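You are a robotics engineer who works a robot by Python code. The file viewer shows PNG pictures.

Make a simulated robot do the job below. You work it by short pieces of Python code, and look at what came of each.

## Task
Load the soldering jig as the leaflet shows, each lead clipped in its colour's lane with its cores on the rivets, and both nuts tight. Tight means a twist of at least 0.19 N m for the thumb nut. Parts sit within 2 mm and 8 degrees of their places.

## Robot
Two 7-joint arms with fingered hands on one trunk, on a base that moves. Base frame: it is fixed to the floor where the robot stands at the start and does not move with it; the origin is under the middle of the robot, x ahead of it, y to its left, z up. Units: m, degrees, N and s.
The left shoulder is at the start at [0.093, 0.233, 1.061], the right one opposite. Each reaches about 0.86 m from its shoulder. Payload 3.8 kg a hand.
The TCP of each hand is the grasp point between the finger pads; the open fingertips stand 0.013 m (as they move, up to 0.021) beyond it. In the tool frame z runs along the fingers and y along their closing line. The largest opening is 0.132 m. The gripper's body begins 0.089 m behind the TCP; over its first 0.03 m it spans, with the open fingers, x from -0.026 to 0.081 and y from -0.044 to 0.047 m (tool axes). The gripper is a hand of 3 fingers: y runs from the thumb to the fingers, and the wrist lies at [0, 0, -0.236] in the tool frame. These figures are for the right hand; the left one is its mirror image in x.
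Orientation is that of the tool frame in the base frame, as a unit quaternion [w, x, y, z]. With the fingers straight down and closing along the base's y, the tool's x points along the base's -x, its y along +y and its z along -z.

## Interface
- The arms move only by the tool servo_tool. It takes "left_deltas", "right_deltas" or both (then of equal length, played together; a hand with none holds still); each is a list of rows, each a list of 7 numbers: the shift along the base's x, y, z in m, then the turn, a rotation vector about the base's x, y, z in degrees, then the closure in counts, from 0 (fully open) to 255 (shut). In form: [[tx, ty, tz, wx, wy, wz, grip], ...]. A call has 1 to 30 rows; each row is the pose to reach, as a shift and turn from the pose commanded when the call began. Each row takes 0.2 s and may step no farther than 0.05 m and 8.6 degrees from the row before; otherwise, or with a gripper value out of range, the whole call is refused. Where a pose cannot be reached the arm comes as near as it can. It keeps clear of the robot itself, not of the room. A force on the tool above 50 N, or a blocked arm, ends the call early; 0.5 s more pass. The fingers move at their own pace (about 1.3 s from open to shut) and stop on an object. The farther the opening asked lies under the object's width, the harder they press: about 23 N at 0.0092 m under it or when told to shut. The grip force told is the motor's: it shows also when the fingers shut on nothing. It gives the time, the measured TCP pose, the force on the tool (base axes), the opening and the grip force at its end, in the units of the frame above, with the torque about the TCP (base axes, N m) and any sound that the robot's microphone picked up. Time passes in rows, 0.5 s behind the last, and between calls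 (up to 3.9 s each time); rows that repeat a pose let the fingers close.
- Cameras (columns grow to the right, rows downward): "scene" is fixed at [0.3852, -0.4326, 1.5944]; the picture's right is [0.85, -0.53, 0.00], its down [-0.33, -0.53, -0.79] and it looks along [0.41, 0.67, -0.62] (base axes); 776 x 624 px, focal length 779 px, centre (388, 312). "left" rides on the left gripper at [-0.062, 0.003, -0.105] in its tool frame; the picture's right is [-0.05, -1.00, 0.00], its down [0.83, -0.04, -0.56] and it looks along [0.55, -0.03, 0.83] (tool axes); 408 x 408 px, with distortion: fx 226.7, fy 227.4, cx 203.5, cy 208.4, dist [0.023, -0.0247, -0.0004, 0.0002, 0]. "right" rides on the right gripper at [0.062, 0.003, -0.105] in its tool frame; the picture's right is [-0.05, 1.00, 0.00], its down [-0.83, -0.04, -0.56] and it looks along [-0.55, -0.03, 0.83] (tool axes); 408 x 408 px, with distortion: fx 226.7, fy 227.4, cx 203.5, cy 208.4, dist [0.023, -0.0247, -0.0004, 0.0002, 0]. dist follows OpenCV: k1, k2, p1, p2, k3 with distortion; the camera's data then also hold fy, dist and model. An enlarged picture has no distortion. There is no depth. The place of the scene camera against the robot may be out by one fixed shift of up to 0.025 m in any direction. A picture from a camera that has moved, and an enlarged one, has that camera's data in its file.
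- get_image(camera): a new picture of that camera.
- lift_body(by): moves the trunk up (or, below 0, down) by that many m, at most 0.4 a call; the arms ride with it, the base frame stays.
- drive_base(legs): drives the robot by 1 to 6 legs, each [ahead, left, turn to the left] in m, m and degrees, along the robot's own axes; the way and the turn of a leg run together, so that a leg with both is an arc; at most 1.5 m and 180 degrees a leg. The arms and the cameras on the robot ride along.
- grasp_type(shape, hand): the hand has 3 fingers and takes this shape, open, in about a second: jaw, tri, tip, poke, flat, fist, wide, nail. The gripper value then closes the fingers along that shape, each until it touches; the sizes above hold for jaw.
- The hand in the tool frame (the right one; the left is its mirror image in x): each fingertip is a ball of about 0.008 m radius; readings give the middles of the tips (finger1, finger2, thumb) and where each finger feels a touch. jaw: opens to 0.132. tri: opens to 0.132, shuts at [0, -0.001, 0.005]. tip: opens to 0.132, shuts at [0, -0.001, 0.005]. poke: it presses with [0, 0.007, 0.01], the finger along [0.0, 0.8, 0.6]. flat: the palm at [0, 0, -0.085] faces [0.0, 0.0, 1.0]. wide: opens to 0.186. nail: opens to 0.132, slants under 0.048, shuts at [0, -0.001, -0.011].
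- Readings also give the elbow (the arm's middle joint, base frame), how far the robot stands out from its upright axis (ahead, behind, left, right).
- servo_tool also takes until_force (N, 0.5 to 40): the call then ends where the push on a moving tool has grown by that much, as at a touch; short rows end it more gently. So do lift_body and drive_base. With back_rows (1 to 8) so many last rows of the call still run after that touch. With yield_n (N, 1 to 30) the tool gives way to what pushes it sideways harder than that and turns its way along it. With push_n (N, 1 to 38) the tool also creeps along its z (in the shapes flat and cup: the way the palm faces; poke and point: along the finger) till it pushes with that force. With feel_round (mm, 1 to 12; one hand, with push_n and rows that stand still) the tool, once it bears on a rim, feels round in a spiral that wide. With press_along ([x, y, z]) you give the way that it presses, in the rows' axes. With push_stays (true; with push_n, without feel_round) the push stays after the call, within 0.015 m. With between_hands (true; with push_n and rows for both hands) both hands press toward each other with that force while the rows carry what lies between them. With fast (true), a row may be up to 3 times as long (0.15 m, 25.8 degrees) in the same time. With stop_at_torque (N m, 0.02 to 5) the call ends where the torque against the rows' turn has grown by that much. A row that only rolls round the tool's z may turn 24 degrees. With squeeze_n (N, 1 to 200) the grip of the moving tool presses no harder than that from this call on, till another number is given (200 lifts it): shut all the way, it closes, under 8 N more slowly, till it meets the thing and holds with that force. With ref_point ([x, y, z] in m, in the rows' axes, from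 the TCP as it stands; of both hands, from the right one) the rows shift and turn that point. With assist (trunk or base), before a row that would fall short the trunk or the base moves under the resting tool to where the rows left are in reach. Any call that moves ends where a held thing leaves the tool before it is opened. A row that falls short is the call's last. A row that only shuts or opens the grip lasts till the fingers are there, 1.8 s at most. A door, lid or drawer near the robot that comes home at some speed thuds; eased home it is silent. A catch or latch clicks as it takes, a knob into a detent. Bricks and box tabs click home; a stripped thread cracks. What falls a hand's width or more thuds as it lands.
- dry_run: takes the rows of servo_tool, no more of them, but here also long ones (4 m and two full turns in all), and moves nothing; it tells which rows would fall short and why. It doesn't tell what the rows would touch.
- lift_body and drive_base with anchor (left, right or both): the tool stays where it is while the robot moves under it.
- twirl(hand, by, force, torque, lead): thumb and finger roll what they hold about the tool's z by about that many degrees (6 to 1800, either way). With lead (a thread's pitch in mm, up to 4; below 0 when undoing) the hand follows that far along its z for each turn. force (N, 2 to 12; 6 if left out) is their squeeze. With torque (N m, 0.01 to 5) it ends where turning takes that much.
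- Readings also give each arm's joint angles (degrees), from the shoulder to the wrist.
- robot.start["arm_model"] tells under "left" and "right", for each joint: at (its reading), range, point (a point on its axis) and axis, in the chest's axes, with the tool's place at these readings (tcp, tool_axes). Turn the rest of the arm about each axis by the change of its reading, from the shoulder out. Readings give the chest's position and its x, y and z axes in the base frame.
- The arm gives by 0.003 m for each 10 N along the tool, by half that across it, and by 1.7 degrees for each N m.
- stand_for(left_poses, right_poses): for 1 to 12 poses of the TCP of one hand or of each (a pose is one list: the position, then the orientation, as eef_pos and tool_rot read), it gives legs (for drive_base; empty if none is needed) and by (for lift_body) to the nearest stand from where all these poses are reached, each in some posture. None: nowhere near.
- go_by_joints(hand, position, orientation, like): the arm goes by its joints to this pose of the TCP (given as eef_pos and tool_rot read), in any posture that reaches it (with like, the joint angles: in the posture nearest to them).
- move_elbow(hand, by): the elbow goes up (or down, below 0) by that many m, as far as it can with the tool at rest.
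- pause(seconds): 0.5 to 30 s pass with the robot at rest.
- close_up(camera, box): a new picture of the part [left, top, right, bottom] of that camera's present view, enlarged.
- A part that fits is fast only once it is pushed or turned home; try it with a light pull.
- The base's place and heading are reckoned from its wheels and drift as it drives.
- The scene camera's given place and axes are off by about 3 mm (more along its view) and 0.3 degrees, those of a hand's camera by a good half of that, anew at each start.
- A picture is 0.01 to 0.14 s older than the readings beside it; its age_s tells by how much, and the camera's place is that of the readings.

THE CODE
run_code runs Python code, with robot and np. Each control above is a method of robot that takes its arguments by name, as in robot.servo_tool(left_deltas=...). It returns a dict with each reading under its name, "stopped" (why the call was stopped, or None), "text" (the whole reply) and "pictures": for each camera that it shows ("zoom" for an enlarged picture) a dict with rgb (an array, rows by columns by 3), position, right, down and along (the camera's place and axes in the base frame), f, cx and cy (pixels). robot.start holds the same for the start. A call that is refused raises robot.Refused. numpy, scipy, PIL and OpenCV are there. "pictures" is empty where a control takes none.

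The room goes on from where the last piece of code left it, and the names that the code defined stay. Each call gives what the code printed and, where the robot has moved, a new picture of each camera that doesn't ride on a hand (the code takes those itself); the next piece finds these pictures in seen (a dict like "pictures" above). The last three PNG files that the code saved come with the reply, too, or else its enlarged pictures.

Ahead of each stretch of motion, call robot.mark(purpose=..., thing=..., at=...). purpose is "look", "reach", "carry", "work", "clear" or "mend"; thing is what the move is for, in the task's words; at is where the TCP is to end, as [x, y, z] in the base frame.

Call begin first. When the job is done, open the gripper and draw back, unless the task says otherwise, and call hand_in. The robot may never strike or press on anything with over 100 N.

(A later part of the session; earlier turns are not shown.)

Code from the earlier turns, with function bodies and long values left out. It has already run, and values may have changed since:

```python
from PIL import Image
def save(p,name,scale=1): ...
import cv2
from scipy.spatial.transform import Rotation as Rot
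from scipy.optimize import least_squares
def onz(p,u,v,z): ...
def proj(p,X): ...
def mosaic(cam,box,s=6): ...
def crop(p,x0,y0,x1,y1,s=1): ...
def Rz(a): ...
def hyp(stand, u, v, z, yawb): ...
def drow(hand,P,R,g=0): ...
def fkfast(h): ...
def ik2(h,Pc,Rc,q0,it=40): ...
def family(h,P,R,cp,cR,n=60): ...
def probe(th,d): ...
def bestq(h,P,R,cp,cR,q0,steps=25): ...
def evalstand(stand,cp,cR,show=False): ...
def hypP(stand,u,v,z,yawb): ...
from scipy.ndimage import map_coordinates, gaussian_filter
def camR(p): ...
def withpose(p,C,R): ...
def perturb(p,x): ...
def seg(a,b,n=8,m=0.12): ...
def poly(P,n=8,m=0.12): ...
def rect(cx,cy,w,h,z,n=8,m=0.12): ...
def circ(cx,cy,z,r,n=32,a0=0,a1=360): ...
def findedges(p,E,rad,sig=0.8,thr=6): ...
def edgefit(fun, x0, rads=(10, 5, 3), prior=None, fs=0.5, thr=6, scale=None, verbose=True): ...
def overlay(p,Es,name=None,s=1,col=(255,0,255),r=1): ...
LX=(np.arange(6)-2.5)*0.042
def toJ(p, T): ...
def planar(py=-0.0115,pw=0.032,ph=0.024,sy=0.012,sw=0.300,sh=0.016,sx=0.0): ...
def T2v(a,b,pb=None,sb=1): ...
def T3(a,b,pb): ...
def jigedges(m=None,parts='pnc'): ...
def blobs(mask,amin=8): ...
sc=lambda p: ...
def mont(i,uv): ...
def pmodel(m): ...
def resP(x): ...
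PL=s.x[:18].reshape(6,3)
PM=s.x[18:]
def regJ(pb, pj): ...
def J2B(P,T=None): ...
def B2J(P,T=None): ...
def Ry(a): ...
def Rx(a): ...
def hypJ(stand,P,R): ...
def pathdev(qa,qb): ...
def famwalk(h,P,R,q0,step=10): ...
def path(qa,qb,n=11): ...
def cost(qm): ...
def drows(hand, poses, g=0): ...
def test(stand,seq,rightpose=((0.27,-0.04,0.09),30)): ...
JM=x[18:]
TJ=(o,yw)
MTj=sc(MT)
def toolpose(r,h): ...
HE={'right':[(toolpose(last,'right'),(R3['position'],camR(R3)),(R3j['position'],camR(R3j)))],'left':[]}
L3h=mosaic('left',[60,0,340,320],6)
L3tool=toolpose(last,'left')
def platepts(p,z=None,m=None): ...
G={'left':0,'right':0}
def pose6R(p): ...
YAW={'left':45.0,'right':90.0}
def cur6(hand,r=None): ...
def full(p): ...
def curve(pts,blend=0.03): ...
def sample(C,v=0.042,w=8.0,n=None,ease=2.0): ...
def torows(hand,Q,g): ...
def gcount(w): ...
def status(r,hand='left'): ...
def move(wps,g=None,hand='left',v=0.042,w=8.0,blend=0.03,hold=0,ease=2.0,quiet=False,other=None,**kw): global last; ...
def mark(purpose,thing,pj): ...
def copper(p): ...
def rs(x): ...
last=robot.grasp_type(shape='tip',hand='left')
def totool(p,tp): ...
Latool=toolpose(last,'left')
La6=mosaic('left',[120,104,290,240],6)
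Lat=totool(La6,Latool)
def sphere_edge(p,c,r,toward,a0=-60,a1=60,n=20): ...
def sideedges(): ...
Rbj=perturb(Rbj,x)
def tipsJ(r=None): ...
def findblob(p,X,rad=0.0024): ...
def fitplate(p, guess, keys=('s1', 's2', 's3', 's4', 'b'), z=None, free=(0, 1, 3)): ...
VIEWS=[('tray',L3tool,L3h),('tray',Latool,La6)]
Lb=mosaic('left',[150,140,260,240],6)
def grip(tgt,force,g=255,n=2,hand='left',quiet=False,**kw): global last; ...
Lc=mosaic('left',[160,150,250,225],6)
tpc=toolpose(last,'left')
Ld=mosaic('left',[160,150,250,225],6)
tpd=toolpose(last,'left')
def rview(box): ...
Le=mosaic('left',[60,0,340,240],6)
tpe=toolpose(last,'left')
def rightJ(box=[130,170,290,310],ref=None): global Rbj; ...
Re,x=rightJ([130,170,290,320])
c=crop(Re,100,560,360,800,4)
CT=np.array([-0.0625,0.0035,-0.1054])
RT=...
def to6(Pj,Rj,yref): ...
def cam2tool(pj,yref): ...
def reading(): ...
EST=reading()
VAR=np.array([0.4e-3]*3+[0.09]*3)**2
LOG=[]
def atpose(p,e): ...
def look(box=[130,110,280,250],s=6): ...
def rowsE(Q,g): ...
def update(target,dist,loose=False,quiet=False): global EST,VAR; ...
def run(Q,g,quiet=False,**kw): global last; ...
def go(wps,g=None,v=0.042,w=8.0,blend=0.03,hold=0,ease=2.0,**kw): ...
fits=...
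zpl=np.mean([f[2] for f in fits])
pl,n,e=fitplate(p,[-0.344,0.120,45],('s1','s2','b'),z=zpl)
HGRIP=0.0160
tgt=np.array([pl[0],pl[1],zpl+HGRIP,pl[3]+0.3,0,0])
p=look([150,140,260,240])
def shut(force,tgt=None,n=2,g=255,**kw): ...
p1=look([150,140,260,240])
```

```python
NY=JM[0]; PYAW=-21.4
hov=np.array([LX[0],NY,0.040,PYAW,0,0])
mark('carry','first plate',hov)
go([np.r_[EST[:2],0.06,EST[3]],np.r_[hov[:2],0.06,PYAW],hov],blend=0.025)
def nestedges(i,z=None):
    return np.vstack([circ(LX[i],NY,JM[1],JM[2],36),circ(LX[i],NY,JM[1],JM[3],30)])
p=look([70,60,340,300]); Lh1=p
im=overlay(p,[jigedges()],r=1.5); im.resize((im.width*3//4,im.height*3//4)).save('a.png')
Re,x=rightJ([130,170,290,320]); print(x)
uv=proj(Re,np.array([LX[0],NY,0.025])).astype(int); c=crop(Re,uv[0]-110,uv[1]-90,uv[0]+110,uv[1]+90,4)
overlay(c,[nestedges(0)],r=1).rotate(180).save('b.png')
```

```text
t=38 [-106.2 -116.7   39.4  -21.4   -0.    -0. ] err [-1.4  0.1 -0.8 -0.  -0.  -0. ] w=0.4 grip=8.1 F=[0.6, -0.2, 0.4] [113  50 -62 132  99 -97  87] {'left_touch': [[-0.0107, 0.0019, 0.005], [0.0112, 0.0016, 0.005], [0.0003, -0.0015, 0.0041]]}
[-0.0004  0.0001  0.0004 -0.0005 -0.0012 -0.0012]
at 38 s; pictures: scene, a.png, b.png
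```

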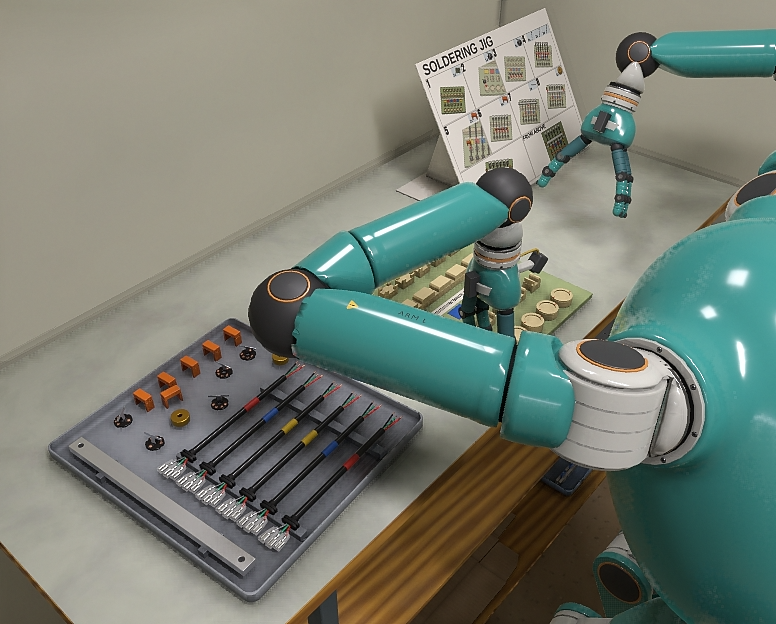

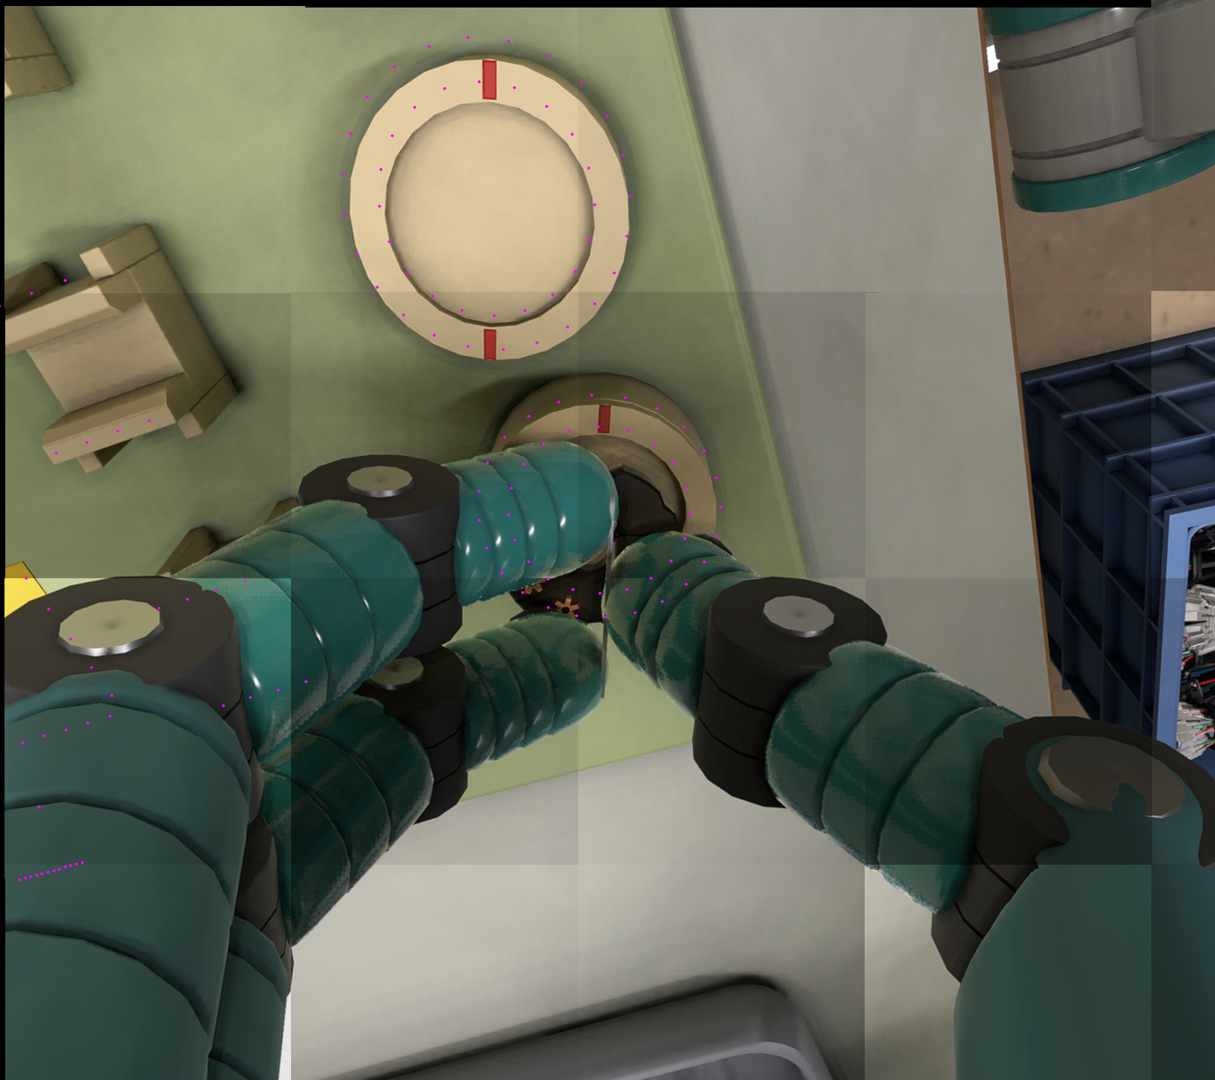

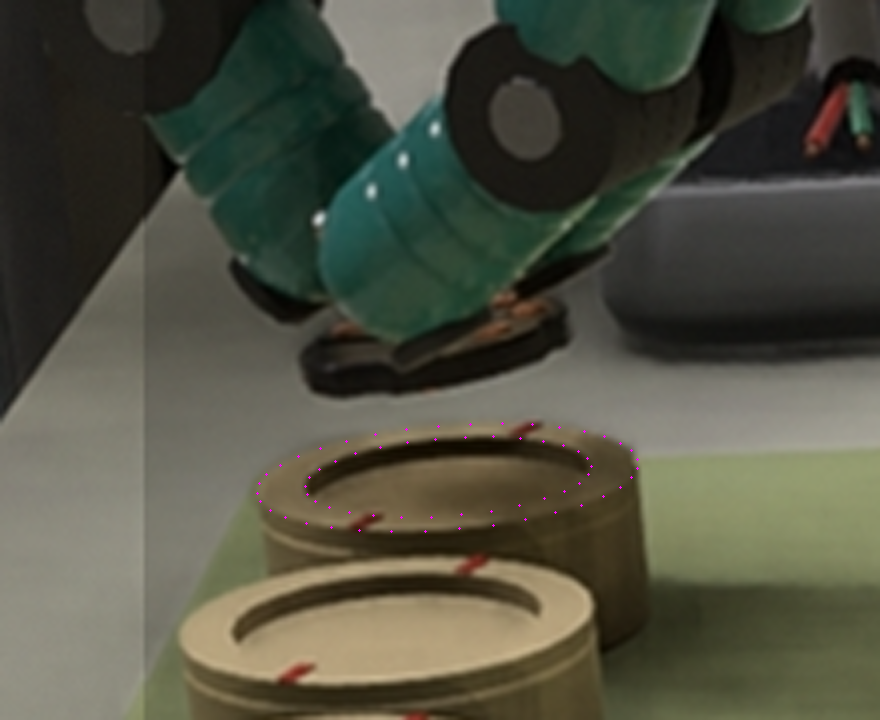

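```python
def fingermask(p,grow=10):
    im=p['rgb'].astype(int); r,g,b=im[...,0],im[...,1],im[...,2]
    teal=(g>r+12)&(b>r+8)&(b<g+25); dark=(im.max(-1)<62)&(np.abs(r-b)<10)
    m=cv2.morphologyEx((teal|dark).astype(np.uint8),cv2.MORPH_OPEN,np.ones((5,5),np.uint8))
    return cv2.dilate(m,np.ones((2*grow+1,2*grow+1),np.uint8))>0
def visible(p,E,mask):
    uv=np.round(proj(p,E[:,:3])).astype(int); H,W=mask.shape; zc=(E[:,:3]-p['position'])@p['along']
    ok=(uv[:,0]>10)&(uv[:,0]<W-10)&(uv[:,1]>10)&(uv[:,1]<H-10)&(zc>0.02)
    ok[ok]=~mask[uv[ok,1],uv[ok,0]]; return E[ok]
def jigdense(p):
    C=p['position']; E=[rect(x,-0.0115,0.032,0.024,0,8) for x in LX]+[rect(0,0.012,0.3,0.016,0,40,0.02)]
    for x in LX:
        E+=[circ(x,NY,JM[1],JM[2],48),circ(x,NY,JM[1],JM[3],36)]
        for s in (-1,1):
            E+=[seg((x+s*0.0089,JM[4]-0.009,JM[5]),(x+s*0.0089,JM[4]+0.009,JM[5]),8)]
    for x0 in list(LX[:-1]+0.021)+[-0.13,0.13]:
        for s in (-1,1): E.append(seg((x0-0.012,JM[6]+s*0.01,JM[7]),(x0+0.012,JM[6]+s*0.01,JM[7]),6))
    return np.vstack(E)
def locate(p,rads=(30,18,9,4,3),extra=None,verbose=True,E=None):
    m=fingermask(p) if extra is None else fingermask(p)|extra
    E=visible(p,jigdense(p) if E is None else E,m); Cp=np.array(p['position']); pv=Cp+0.13*np.array(p['along'])
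    def mv(x):
        Rr=Rot.from_rotvec(x[3:]).as_matrix(); return withpose(p,pv+x[:3]+Rr@(Cp-pv),Rr@camR(p))
    x=edgefit(lambda x:[(mv(x),E)],np.zeros(6),rads,np.array([.003,.003,.003,.0015,.0015,.004]),verbose=verbose)
    return mv(x)
pj=locate(Lh1); ev=cam2tool(pj,PYAW); print('vision',np.round(ev*[1000,1000,1000,1,1,1],2),'diff',np.round((ev-EST)*[1000,1000,1000,1,1,1],2))
HE['left'].append((EST.copy(),ev))
# plate size from the hover picture
pa=toJ(La6,TJ); xa=fitplate(pa,PL[3]+[-0.001,0.001,0],z=-0.0075,free=(0,1,2,3))[0]
print('R,dz',edgefit(lambda y:[(pa,circ(xa[0]+y[1],xa[1]+y[2],xa[2]-0.0002,y[0],60,150,300))],[0.012,0,0],(8,4,3))*1000)
def rimE(x,z,r=0.0119,n=72,a0=0,a1=360):
    E=circ(0,0,z,r,n,a0,a1); R=Rot.from_rotvec([x[4],x[5],0],degrees=True).as_matrix()@Rz(x[3]); return np.c_[x[:3]+E[:,:3]@R.T,E[:,3:]@R.T]
c=crop(pa,380,220,620,530,3); im1=overlay(c,[rimE(xa,-0.0002),rimE(xa,-0.0024,a0=-60,a1=60,n=20)],r=1)
c=crop(pj,640,560,960,950,2.4); 
im2=Image.fromarray(c['rgb']); im2=Image.fromarray((255*(np.array(im2)/255.)**0.6).astype('uint8'))
im=Image.new('RGB',(1500,940)); im.paste(im1,(0,0)); im.paste(im2,(730,0)); im.save('a.png'); cH=c
```

```text
edges 131 inliers 129 med 0.29
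vision [-104.19 -117.54   42.37  -21.24   -0.22   -0.21] diff [ 1.97 -0.83  3.01  0.18 -0.21 -0.19]
edges 48 inliers 44 med 0.09
R,dz [12.1414  0.1265  0.0267]
at 38 s; pictures: a.png
```

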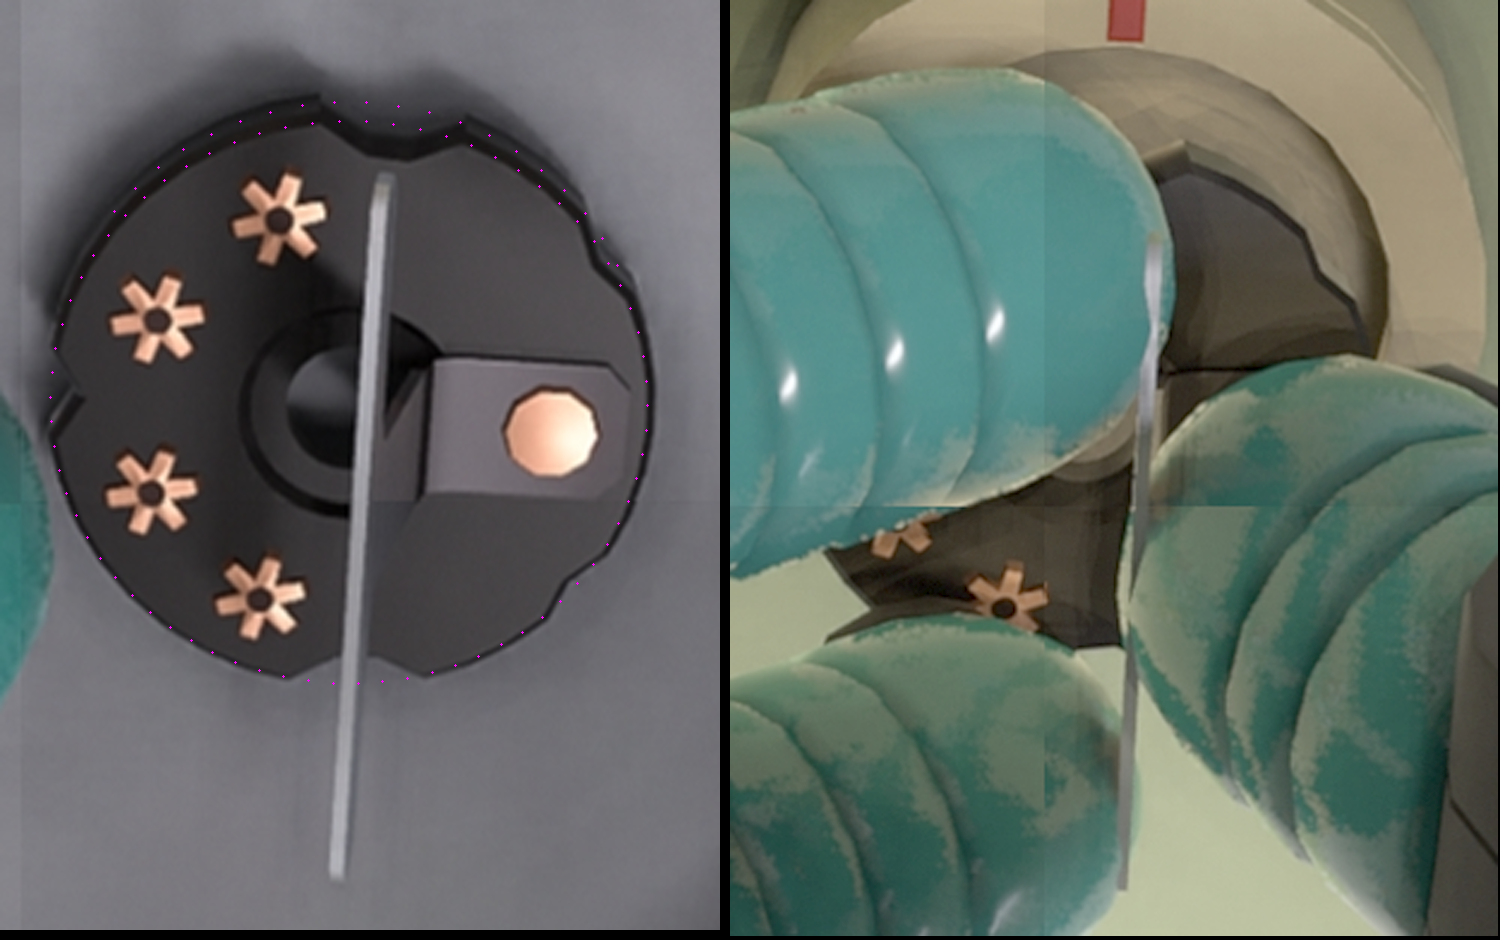

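```python
def shiftTJ(d):
    # make readings come out larger by d (jig frame)
    global TJ,EST
    TJ=(TJ[0]-Rz(TJ[1])@np.array(d),TJ[1]); EST=EST+np.r_[d,0,0,0]
shiftTJ([0.0015,-0.0007,0.0028])
EST=ev.copy(); VAR=np.array([1e-4]*3+[0.05]*3)**2
cA=crop(pa,380,220,620,530,3)
def inplate(uv,dz): return Rz(-xa[3])@(onz(cA,*uv,xa[2]+dz)-xa[:3])*1000
print(inplate((337,878),0.0131),inplate((385,180),0.0131),inplate((467,116),-0.0024),inplate((464,143),-0.0002),inplate((260,598),0))
def Rof(x): return Rot.from_rotvec([x[4],x[5],0],degrees=True).as_matrix()@Rz(x[3])
def xf(x,E): R=Rof(x); return np.c_[x[:3]+E[:,:3]@R.T,E[:,3:]@R.T] if E.shape[1]==6 else x[:3]+E@R.T
def arc(z,a0,a1,r=0.01212,st=3): return circ(0,0,z,r,max(2,int(abs(a1-a0)/st)),a0,a1)
PTH=0.0026
EL=np.vstack([arc(-PTH,-44,-18),arc(-0.0004,-75,-64),arc(-0.0003,128,143,st=2)])
ER=np.vstack([arc(-PTH,-44,-18),arc(-PTH,18,82),arc(-PTH,98,110),arc(-0.0003,-85,-62),arc(-0.0003,125,140)])
def fitheld(pl,prr,x0,verbose=True):
    x=np.array(x0,float); d=pmodel(PM); sc_=np.array([1e-3]*3+[5]*3); x00=x.copy()
    for rad in (14,8,4,3):
        oL=findedges(pl,xf(x,EL),rad*1.5,thr=4); oR=findedges(prr,xf(x,ER),max(2.5,rad*0.6),thr=4)
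        b=findblob(pl,xf(x,d['s4'][None])[0],0.0026)
        # dark hole of the rivet
        uv=b[0]; u0,v0=int(uv[0])-12,int(uv[1])-12; w=gaussian_filter(pl['rgb'][v0:v0+25,u0:u0+25,0].astype(float),2.0)-gaussian_filter(pl['rgb'][v0:v0+25,u0:u0+25,0].astype(float),6.0)
        yy,xx=np.mgrid[0:25,0:25]; w[np.hypot(xx-12,yy-12)>8]=1e3; k=np.unravel_index(np.argmin(w),w.shape); s4=np.array([u0+k[1],v0+k[0]],float)
        def rs(y):
            return np.r_[((proj(pl,xf(y,EL)[:,:3])-oL[0])*oL[1]).sum(1)[oL[2]]*0.5,((proj(prr,xf(y,ER)[:,:3])-oR[0])*oR[1]).sum(1)[oR[2]],
                 (proj(pl,xf(y,d['s4'][None])[0])-s4)*1.5,(y-x00)/np.array([.002,.002,.002,0.3,4,3])*0.5]
        s=least_squares(rs,x,x_scale=sc_,loss='cauchy',f_scale=max(0.6,rad/5)); x=s.x
    if verbose: print('held fit med',np.round(np.median(np.abs(s.fun)),2),np.round(x*[1000,1000,1000,1,1,1],2))
    return x
def showheld(pl,prr,x,name,extraL=[],extraR=[]):
    d=pmodel(PM); pts=xf(x,np.array([d['s4'],d['s3'],d['tA']+[0,0,0.001],d['tB']+[0,0,0.001]]))
    uv=proj(pl,x[:3]+[0,0,0.003]).astype(int); c=crop(pl,uv[0]-170,uv[1]-170,uv[0]+170,uv[1]+210,1.7); c['rgb']=(255*(c['rgb']/255.)**0.6).astype('uint8')
    a=overlay(c,[xf(x,EL),pts]+extraL,r=1.2)
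    uv=proj(prr,x[:3]).astype(int); k=max(1,0.5/np.linalg.norm(prr['position']-x[:3])); hw=int(70*k); c=crop(prr,uv[0]-hw,uv[1]-hw,uv[0]+hw,uv[1]+hw,323/hw); c['rgb']=(255*(c['rgb']/255.)**0.7).astype('uint8')
    b=overlay(c,[xf(x,ER)]+extraR,r=1.2).rotate(180)
    im=Image.new('RGB',(a.width+b.width,a.height)); im.paste(a,(0,0)); im.paste(b,(a.width,0)); im.save(name)
def axis2tilt(ang,yaw): return ang*np.cos(np.radians(yaw)),ang*np.sin(np.radians(yaw))
x0=np.r_[EST[:3]+Rz(PYAW)@[0,0.0008,-0.016],EST[3]-0.3,axis2tilt(5,PYAW)]
xh=fitheld(pj,Re,x0); showheld(pj,Re,xh,'a.png')
print('in hand',np.round(pose6R(EST).T@(xh[:3]-EST[:3])*1000,2),Rz(-PYAW)[:2,:2]@xh[4:])
```

```text
[-13.7275  -0.3439  13.1   ] [14.3331 -0.505  13.1   ] [11.6054 -3.9185 -2.4   ] [11.2821 -3.781  -0.2   ] [-8.124   3.1948 -0.    ]
held fit med 0.14 [-104.63 -116.58   27.4   -25.17    6.24   -1.63]
in hand [ 0.84  0.77 14.96] [6.4071 0.7575]
at 38 s; pictures: a.png
```

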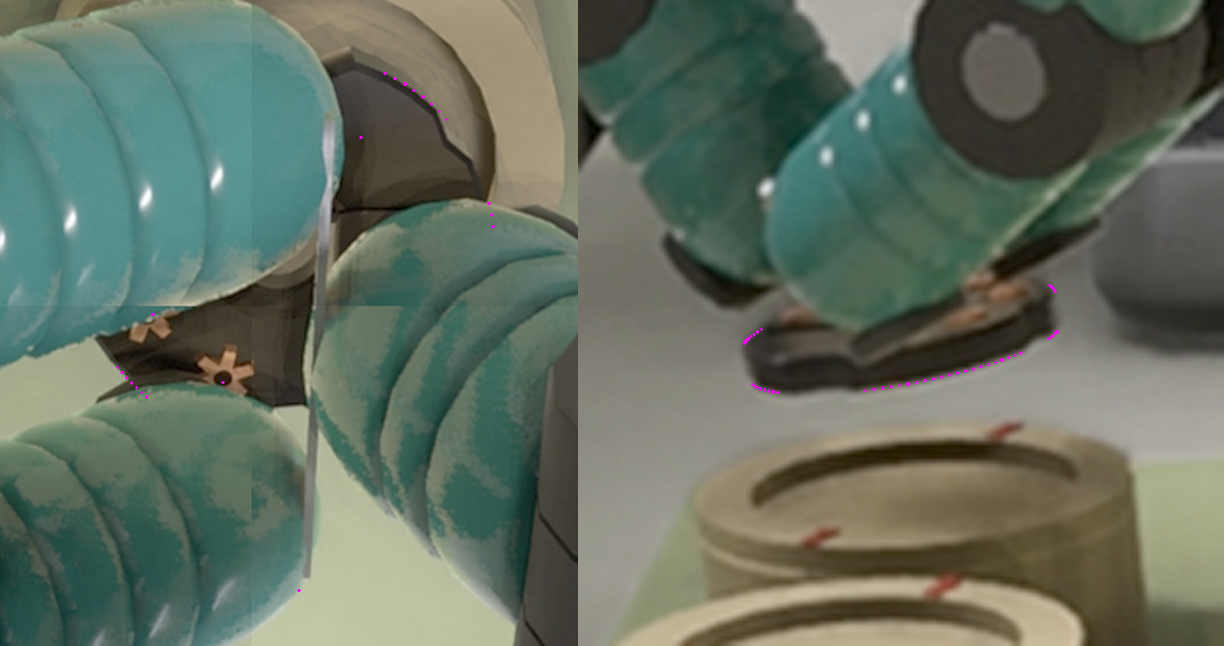

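```python
ET=np.vstack([seg((-0.0139,-0.0008,0.0131),(-0.0139,0.0,0.0131),2,0.3)])
def fitheld(pl,prr,x0,verbose=True):
    x=np.array(x0,float); d=pmodel(PM); sc_=np.array([1e-3]*3+[5]*2); x00=x.copy(); s4m=np.array([[-0.0081,0.0032,0]])
    mk=lambda y: np.r_[y[:3],x00[3],y[3:]]
    for rad in (14,8,4,3):
        oL=findedges(pl,xf(x,EL),rad*1.5,thr=4); oR=findedges(prr,xf(x,ER),max(2.5,rad*0.6),thr=4)
        b=findblob(pl,xf(x,s4m)[0],0.0026)
        uv=b[0]; u0,v0=int(uv[0])-12,int(uv[1])-12; w=gaussian_filter(pl['rgb'][v0:v0+25,u0:u0+25,0].astype(float),2.0)-gaussian_filter(pl['rgb'][v0:v0+25,u0:u0+25,0].astype(float),6.0)
        yy,xx=np.mgrid[0:25,0:25]; w[np.hypot(xx-12,yy-12)>8]=1e3; k=np.unravel_index(np.argmin(w),w.shape); s4=np.array([u0+k[1],v0+k[0]],float)
        def rs(y):
            y=mk(y)
            return np.r_[((proj(pl,xf(y,EL)[:,:3])-oL[0])*oL[1]).sum(1)[oL[2]]*0.4,((proj(prr,xf(y,ER)[:,:3])-oR[0])*oR[1]).sum(1)[oR[2]],
                 (proj(pl,xf(y,s4m)[0])-s4)*1.0,(y-x00)/np.array([.002,.002,.002,0.3,4,3])*0.5]
        s=least_squares(rs,np.r_[x[:3],x[4:]],x_scale=sc_,loss='cauchy',f_scale=max(1.0,rad/5)); x=mk(s.x)
    if verbose: print('held fit med',np.round(np.median(np.abs(s.fun)),2),np.round(x*[1000,1000,1000,1,1,1],2))
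    return x
xh=fitheld(pj,Re,x0); showheld(pj,Re,xh,'a.png')
print('in hand',np.round(pose6R(EST).T@(xh[:3]-EST[:3])*1000,2),Rz(-PYAW)[:2,:2]@xh[4:])
# depth of the recess, from the side view
print('depth',edgefit(lambda y:[(Re,np.vstack([circ(LX[i],NY,y[0],y[1],14,130,230) for i in (3,4,5)]))],[JM[1]-0.0026,JM[3]],(4,3),np.array([.01,.0005]))*1000)
c=crop(Re,700,150,960,420,3); overlay(c,[],r=1).rotate(180).save('b.png')
```

```text
held fit med 0.15 [-104.63 -116.59   27.36  -21.54    6.31   -1.88]
in hand [ 0.83  0.76 15.  ] [6.5625 0.5574]
edges 44 inliers 44 med 0.22
depth [12.171  12.5137]
at 38 s; pictures: a.png, b.png
```

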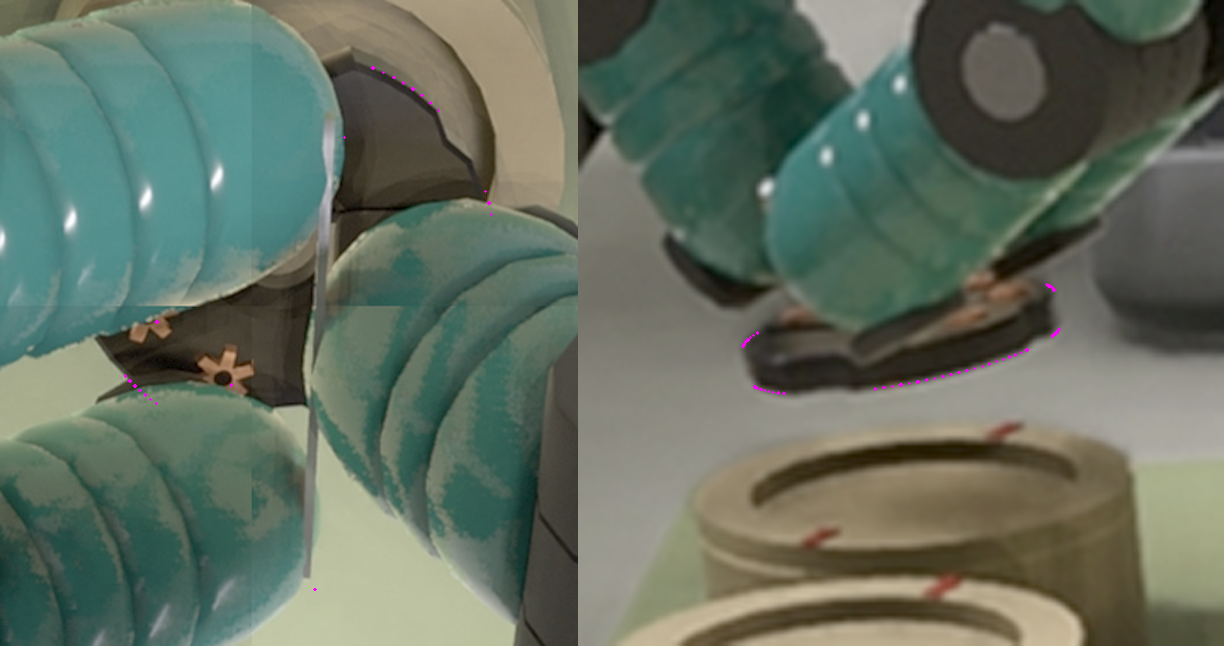

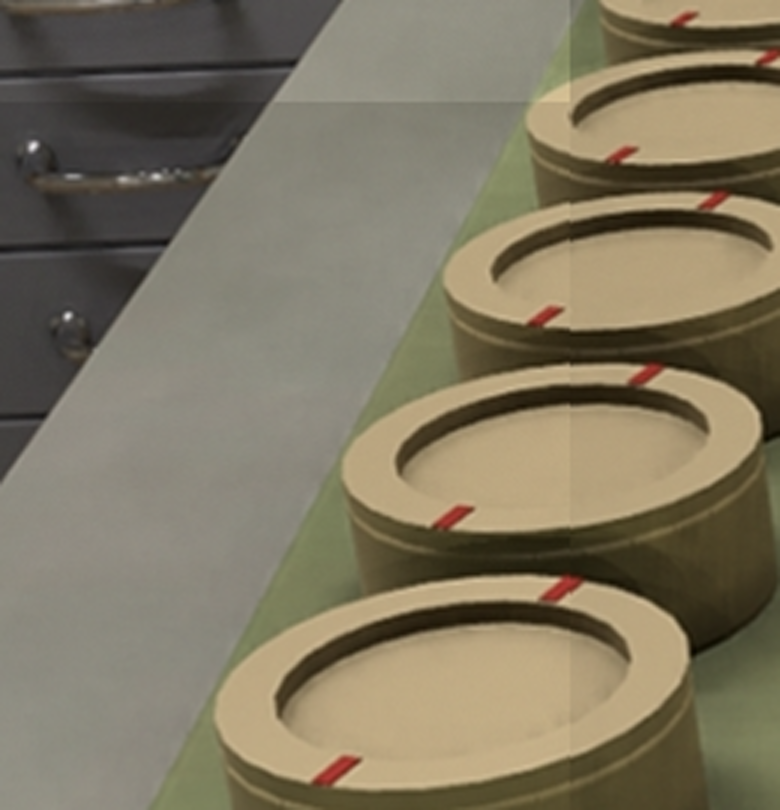

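```python
def inhand(x,e=None):
    e=EST if e is None else e; R=pose6R(e); return R.T@(x[:3]-e[:3]),R.T@Rof(x)
def toolfor(ih,x):
    x=full(x); R=Rof(x)@ih[1].T; return to6(x[:3]-R@ih[0],R,EST[3])
def heldat(ih,e=None):
    e=EST if e is None else e; R=pose6R(e); t=to6(e[:3]+R@ih[0],R@ih[1]@np.diag([-1.,1,-1]),e[3]); return t
xh2=xh+np.r_[Rz(PYAW)@[0,0.0002,0],0,axis2tilt(-0.7,PYAW)]
IH=inhand(xh2)
t=toolfor(IH,(LX[0],NY,0.0175,PYAW)); print(t)
go([t],v=0.005,w=2.5)
def vis(box=[70,60,340,260],rads=(14,8,4,3),setE=True,verbose=True,**kw):
    global EST,VAR
    p=locate(look(box),rads,verbose=verbose,**kw); ev=cam2tool(p,EST[3])
    if verbose: print('vision',np.round(ev*[1000,1000,1000,1,1,1],2),'diff',np.round((ev-EST)*[1000,1000,1000,1,1,1],2))
    HE['left'].append((LOG[-1][1],ev))
    if setE: EST=ev; VAR=np.array([1e-4]*3+[0.05]*3)**2
    return p
pj=vis(); Re,x=rightJ([130,170,290,320])
xp=heldat(IH); print('pred',np.round(xp*[1000,1000,1000,1,1,1],2))
xh=fitheld(pj,Re,xp); showheld(pj,Re,xh,'a.png',[nestedges(0)],[nestedges(0)])
```

```text
[ -0.1042  -0.1164   0.0325 -21.0868  -5.8843   1.3999]
t=39 [-104.2 -116.5   32.6  -21.2   -5.8    1.5] err [-0.1 -0.1  0.6 -0.3  0.2  0.3] w=0.4 grip=7.9 F=[-0.2, -0.5, -0.3] [111  49 -63 128 102 -97  83] {'left_touch': [[-0.0103, 0.0017, 0.0049], [0.0114, 0.0025, 0.0049], [0.0, -0.0015, 0.0045]]}
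edges 119 inliers 115 med 0.3
vision [-103.95 -116.66   33.36  -21.2    -5.85    1.48] diff [ 0.27 -0.2   0.75 -0.04 -0.03  0.01]
pred [-104.76 -116.99   18.33  -21.52    0.03    0.07]
held fit med 0.29 [-103.58 -117.1    18.68  -21.52    1.63    0.21]
at 39 s; pictures: scene, a.png
```

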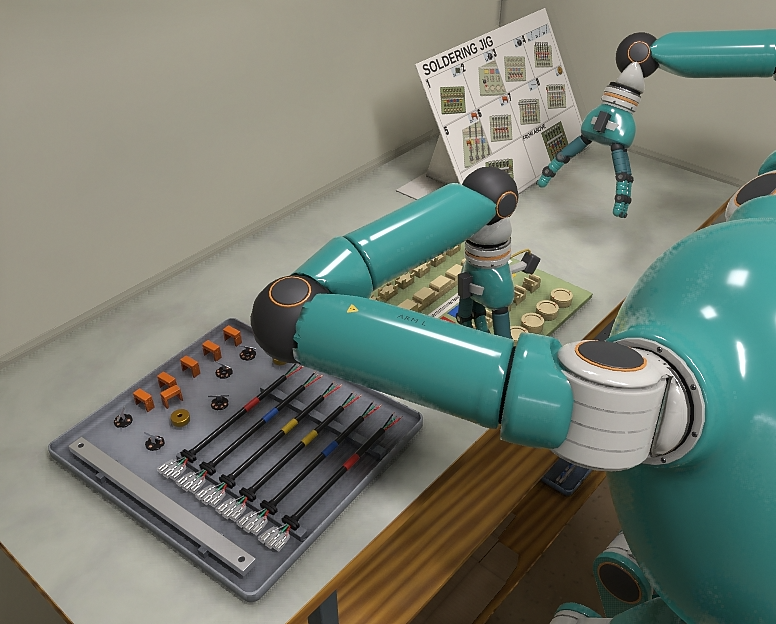

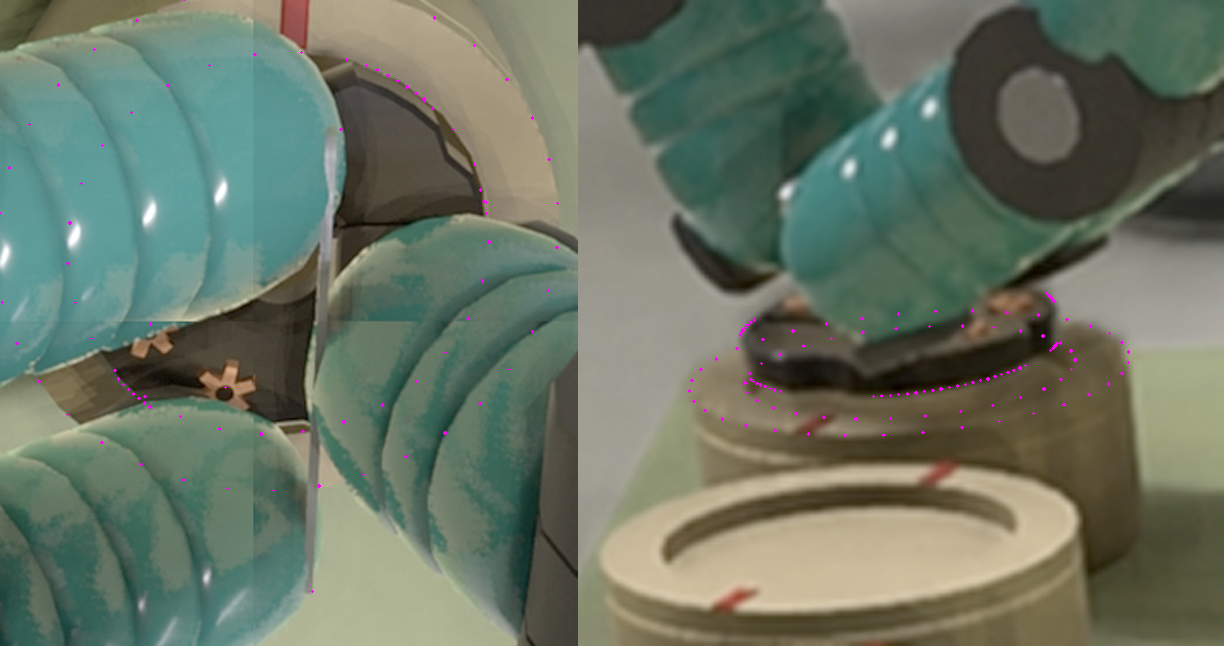

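```python
print(x)
def rightJ(box=[130,170,290,320],rads=(14,8,4,2.5),verbose=False,lanes=range(6)):
    global Rbj
    p=mosaic('right',box,6); pj=withpose(p,Rbj['position'],camR(Rbj)); E=visible(pj,RIGHTE(),fingermask(pj,4))
    x=edgefit(lambda x:[(perturb(pj,x),E)],np.zeros(6),rads,np.array([.002]*3+[.004]*3),verbose=verbose); q=perturb(pj,x); Rbj=withpose(Rbj,q['position'],camR(q)); return q,x
def RIGHTE():
    E=[planar()]
    for x in LX:
        E+=[circ(x,NY,JM[1],JM[2],8,60,120),circ(x,NY,JM[1],JM[2],8,250,310),circ(x,NY,JM[1],JM[3],16)]
        for a in (100,280): E.append(seg((x+JM[2]*np.cos(np.radians(a)),NY+JM[2]*np.sin(np.radians(a)),0.002),(x+JM[2]*np.cos(np.radians(a)),NY+JM[2]*np.sin(np.radians(a)),0.011),3))
    return np.vstack(E)
Re,x=rightJ(verbose=True); print(x)
c=crop(Re,330,130,900,560,2.5)
overlay(c,[RIGHTE(),xf(xp,ER)],r=1.2).rotate(180).save('a.png')
showheld(pj,Re,xp,'b.png',[nestedges(0)],[nestedges(0)])
```

```text
[-0.0005 -0.      0.0002 -0.001  -0.0012 -0.0009]
edges 365 inliers 346 med 0.17
[-0.0005 -0.0001  0.0001 -0.001  -0.0011 -0.001 ]
at 39 s; pictures: a.png, b.png
```

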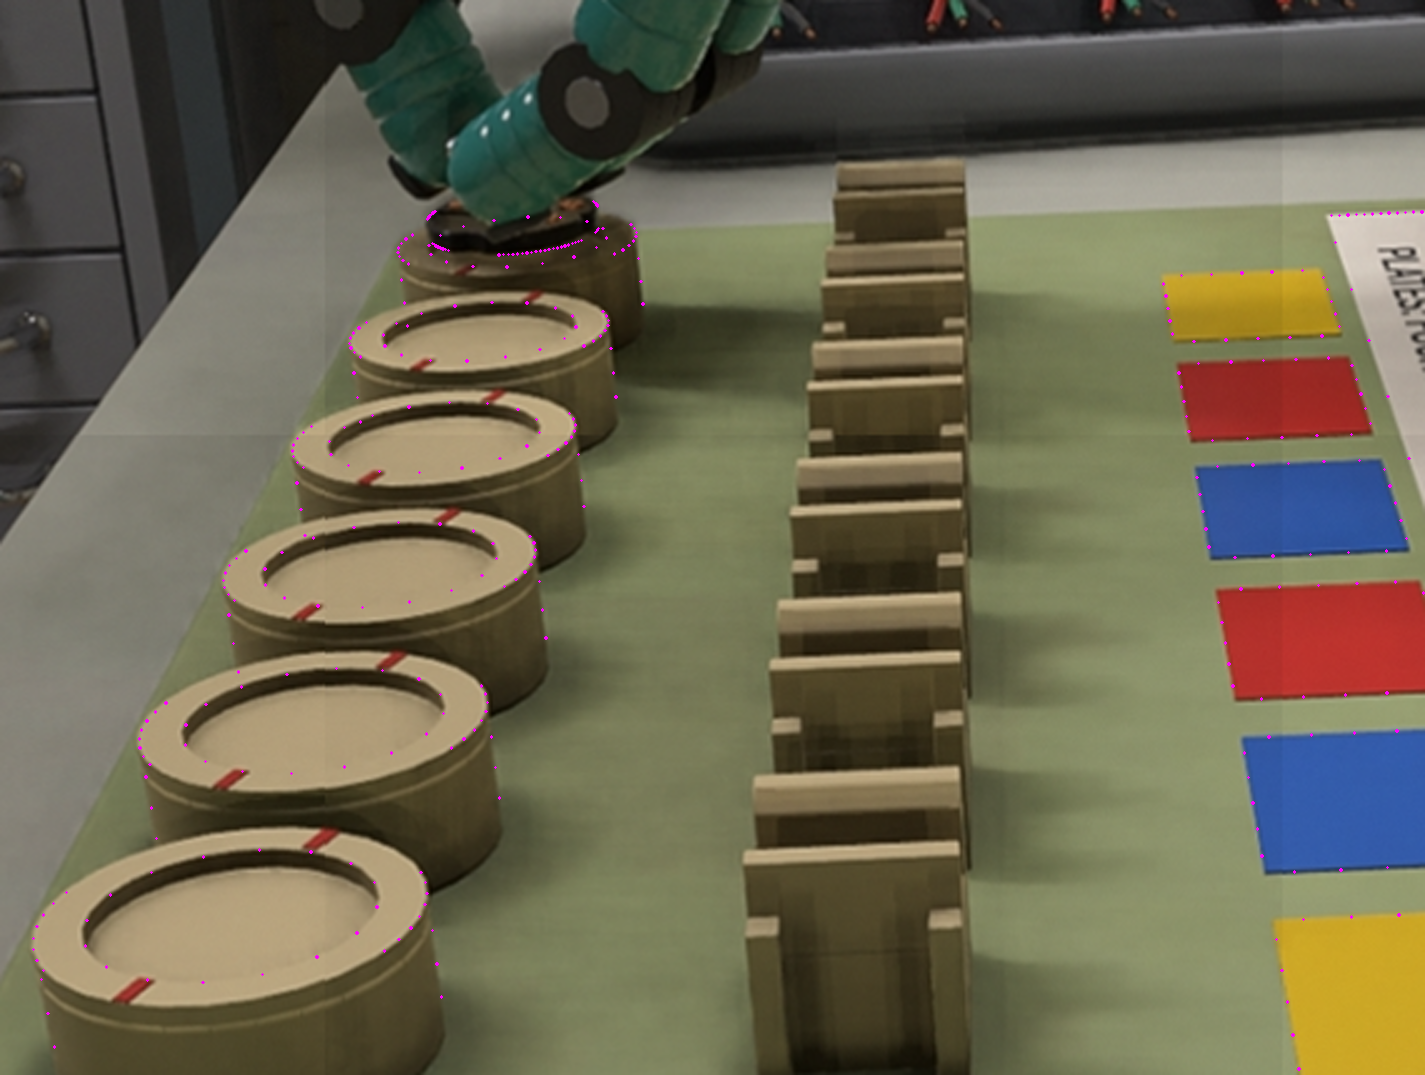

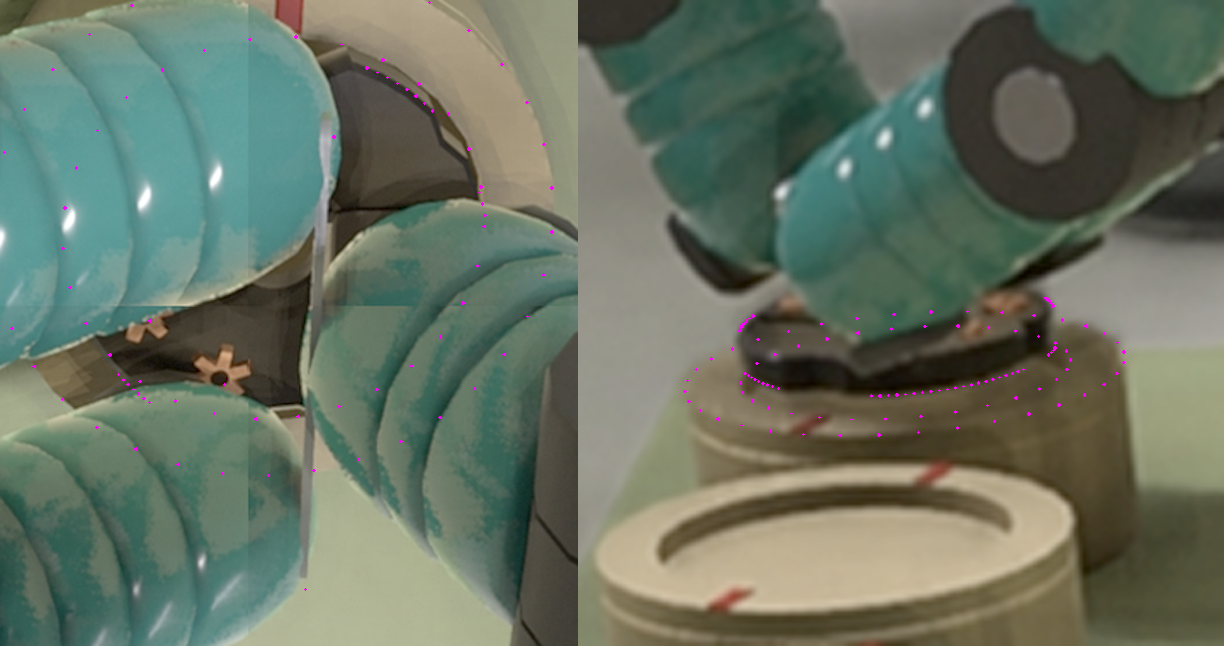

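```python
t=toolfor(IH,(LX[0],NY+0.00015,0.0147,PYAW))
go([t+[0,0,0.002,0,0,0],t],v=0.002,w=2.5,hold=2)
pj=vis(); Re,x=rightJ()
xp=heldat(IH); print('pred',np.round(xp*[1000,1000,1000,1,1,1],2))
showheld(pj,Re,xp,'a.png',[nestedges(0)])
```

```text
t=40 [-104.3 -116.3   29.8  -21.2   -5.8    1.5] err [-0.6 -0.4  0.5 -0.3  0.3  0.2] w=0.4 grip=8.1 F=[0.7, -0.6, 0.4] [111  49 -64 128 101 -97  83] {'left_mean force': [0.11, -0.76, 0.55], 'left_touch': [[-0.0107, 0.0018, 0.0045], [0.0112, 0.0014, 0.0045], [0.0002, -0.0022, 0.0042]]}
edges 115 inliers 113 med 0.3
vision [-104.71 -116.     29.98  -21.2    -5.79    1.45] diff [-0.43  0.34  0.2  -0.04  0.02 -0.02]
pred [-105.51 -116.32   14.95  -21.51    0.09    0.04]
at 40 s; pictures: scene, a.png
```

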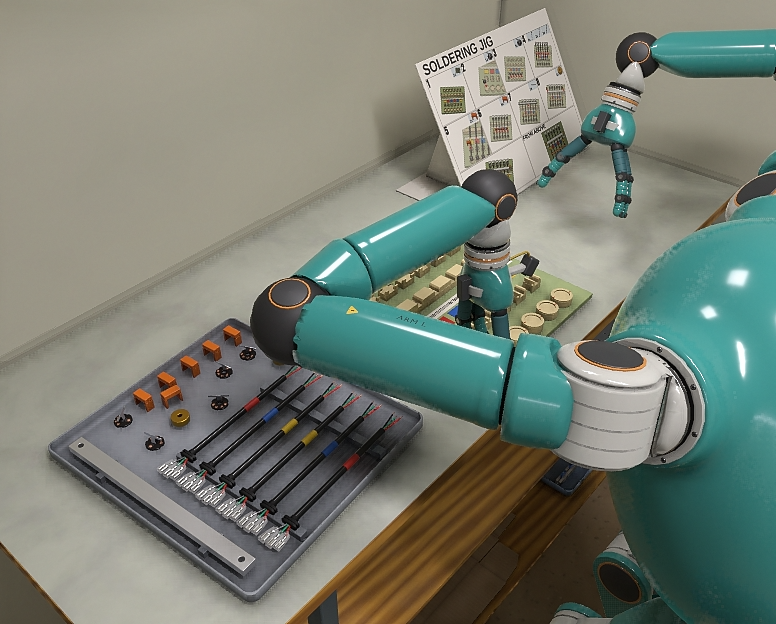

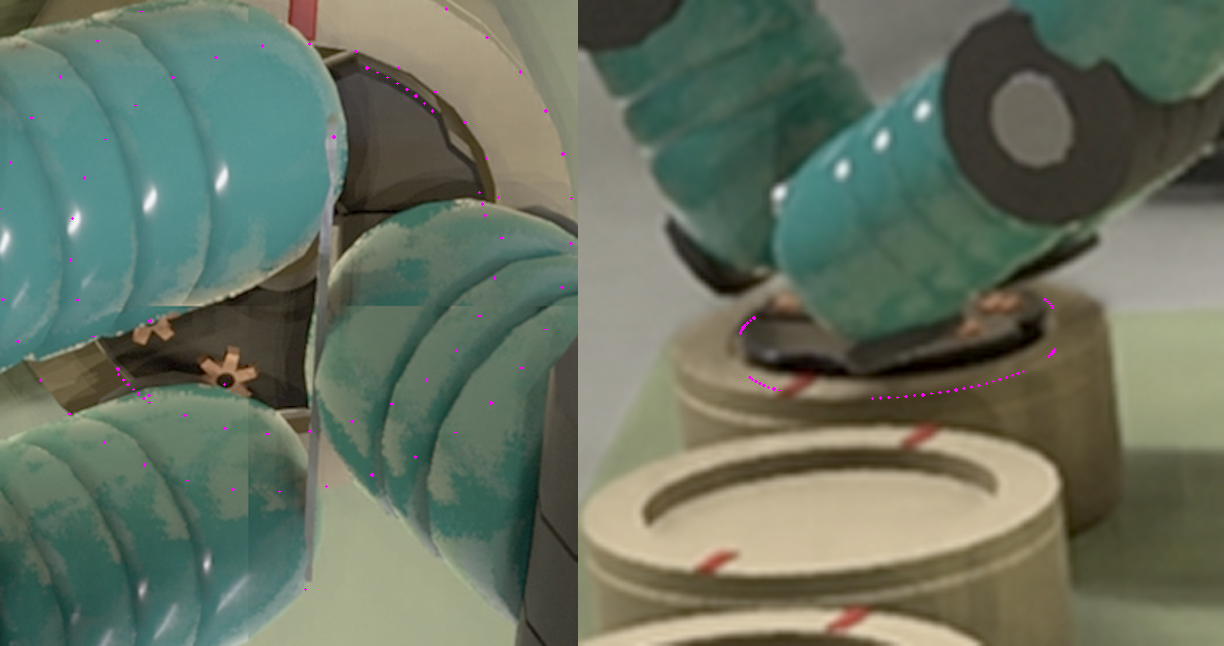

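```python
def release(nxt,w_open=0.011,lift=0.03,w_next=None,zc=None,blend=0.02):
    e=EST.copy(); nxt=full(nxt); zc=zc or max(e[2]+lift,nxt[2])
    up=e.copy(); up[2]=e[2]+0.018
    a=np.r_[e[:2],zc,e[3],0,0]; b=np.r_[nxt[:2],zc,nxt[3:]]
    run([e],gcount(w_open),quiet=True)
    return go([up,a,b,nxt],gcount(w_next or w_open),blend=blend)
i=5
hov=(PL[i][0],PL[i][1],0.040,PL[i][2])
mark('clear','first plate',EST+[0,0,0.03,0,0,0]); run([EST],gcount(0.011),quiet=True)
def travel(nxt,g=None,zc=0.06,blend=0.02,first=0.016,**kw):
    e=EST.copy(); nxt=full(nxt); up=e.copy(); up[2]+=first
    wp=[up,np.r_[e[:2],zc,e[3],0,0]] if zc>e[2]+first+0.004 else [np.r_[e[:2],max(zc,e[2]+0.004),e[3:]]]
    if zc>nxt[2]+0.003: wp.append(np.r_[nxt[:2],zc,nxt[3:]])
    return go(wp+[nxt],g,blend=blend,**kw)
mark('reach','second plate',hov)
travel(hov,gcount(0.012))
p=look([110,90,300,250]); pl,n,e=fitplate(p,PL[i],free=(0,1,2,3)); print(pl,n,e)
overlay(p,[xf(pl,arc(-0.0002,0,360))],'a.png')
Re,x=rightJ(); c=crop(Re,600,400,860,580,4); overlay(c,[platepts((LX[0],NY,PYAW),0.0146)],r=1.5).rotate(180).save('b.png')
for uv in [(300,655),(640,410),(1000,150)]: print(onz(MTj,*uv,0.006)*1000)
```

```text
t=46 [-300.7  164.5   38.9  115.1   -0.3   -0.1] err [-0.2 -1.  -1.3  0.2 -0.3 -0.1] w=11.8 grip=0.1 F=[-0.7, 0.1, 0.4] [108  62 -66  75  92 -96 152] {}
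[ -0.2986   0.1667  -0.0056 114.9261   0.       0.    ] 5 0.26
[-530.1901  211.6294    6.    ]
[-434.8238  221.2817    6.    ]
[-320.2972  233.0387    6.    ]
at 46 s; pictures: scene, a.png, b.png
```

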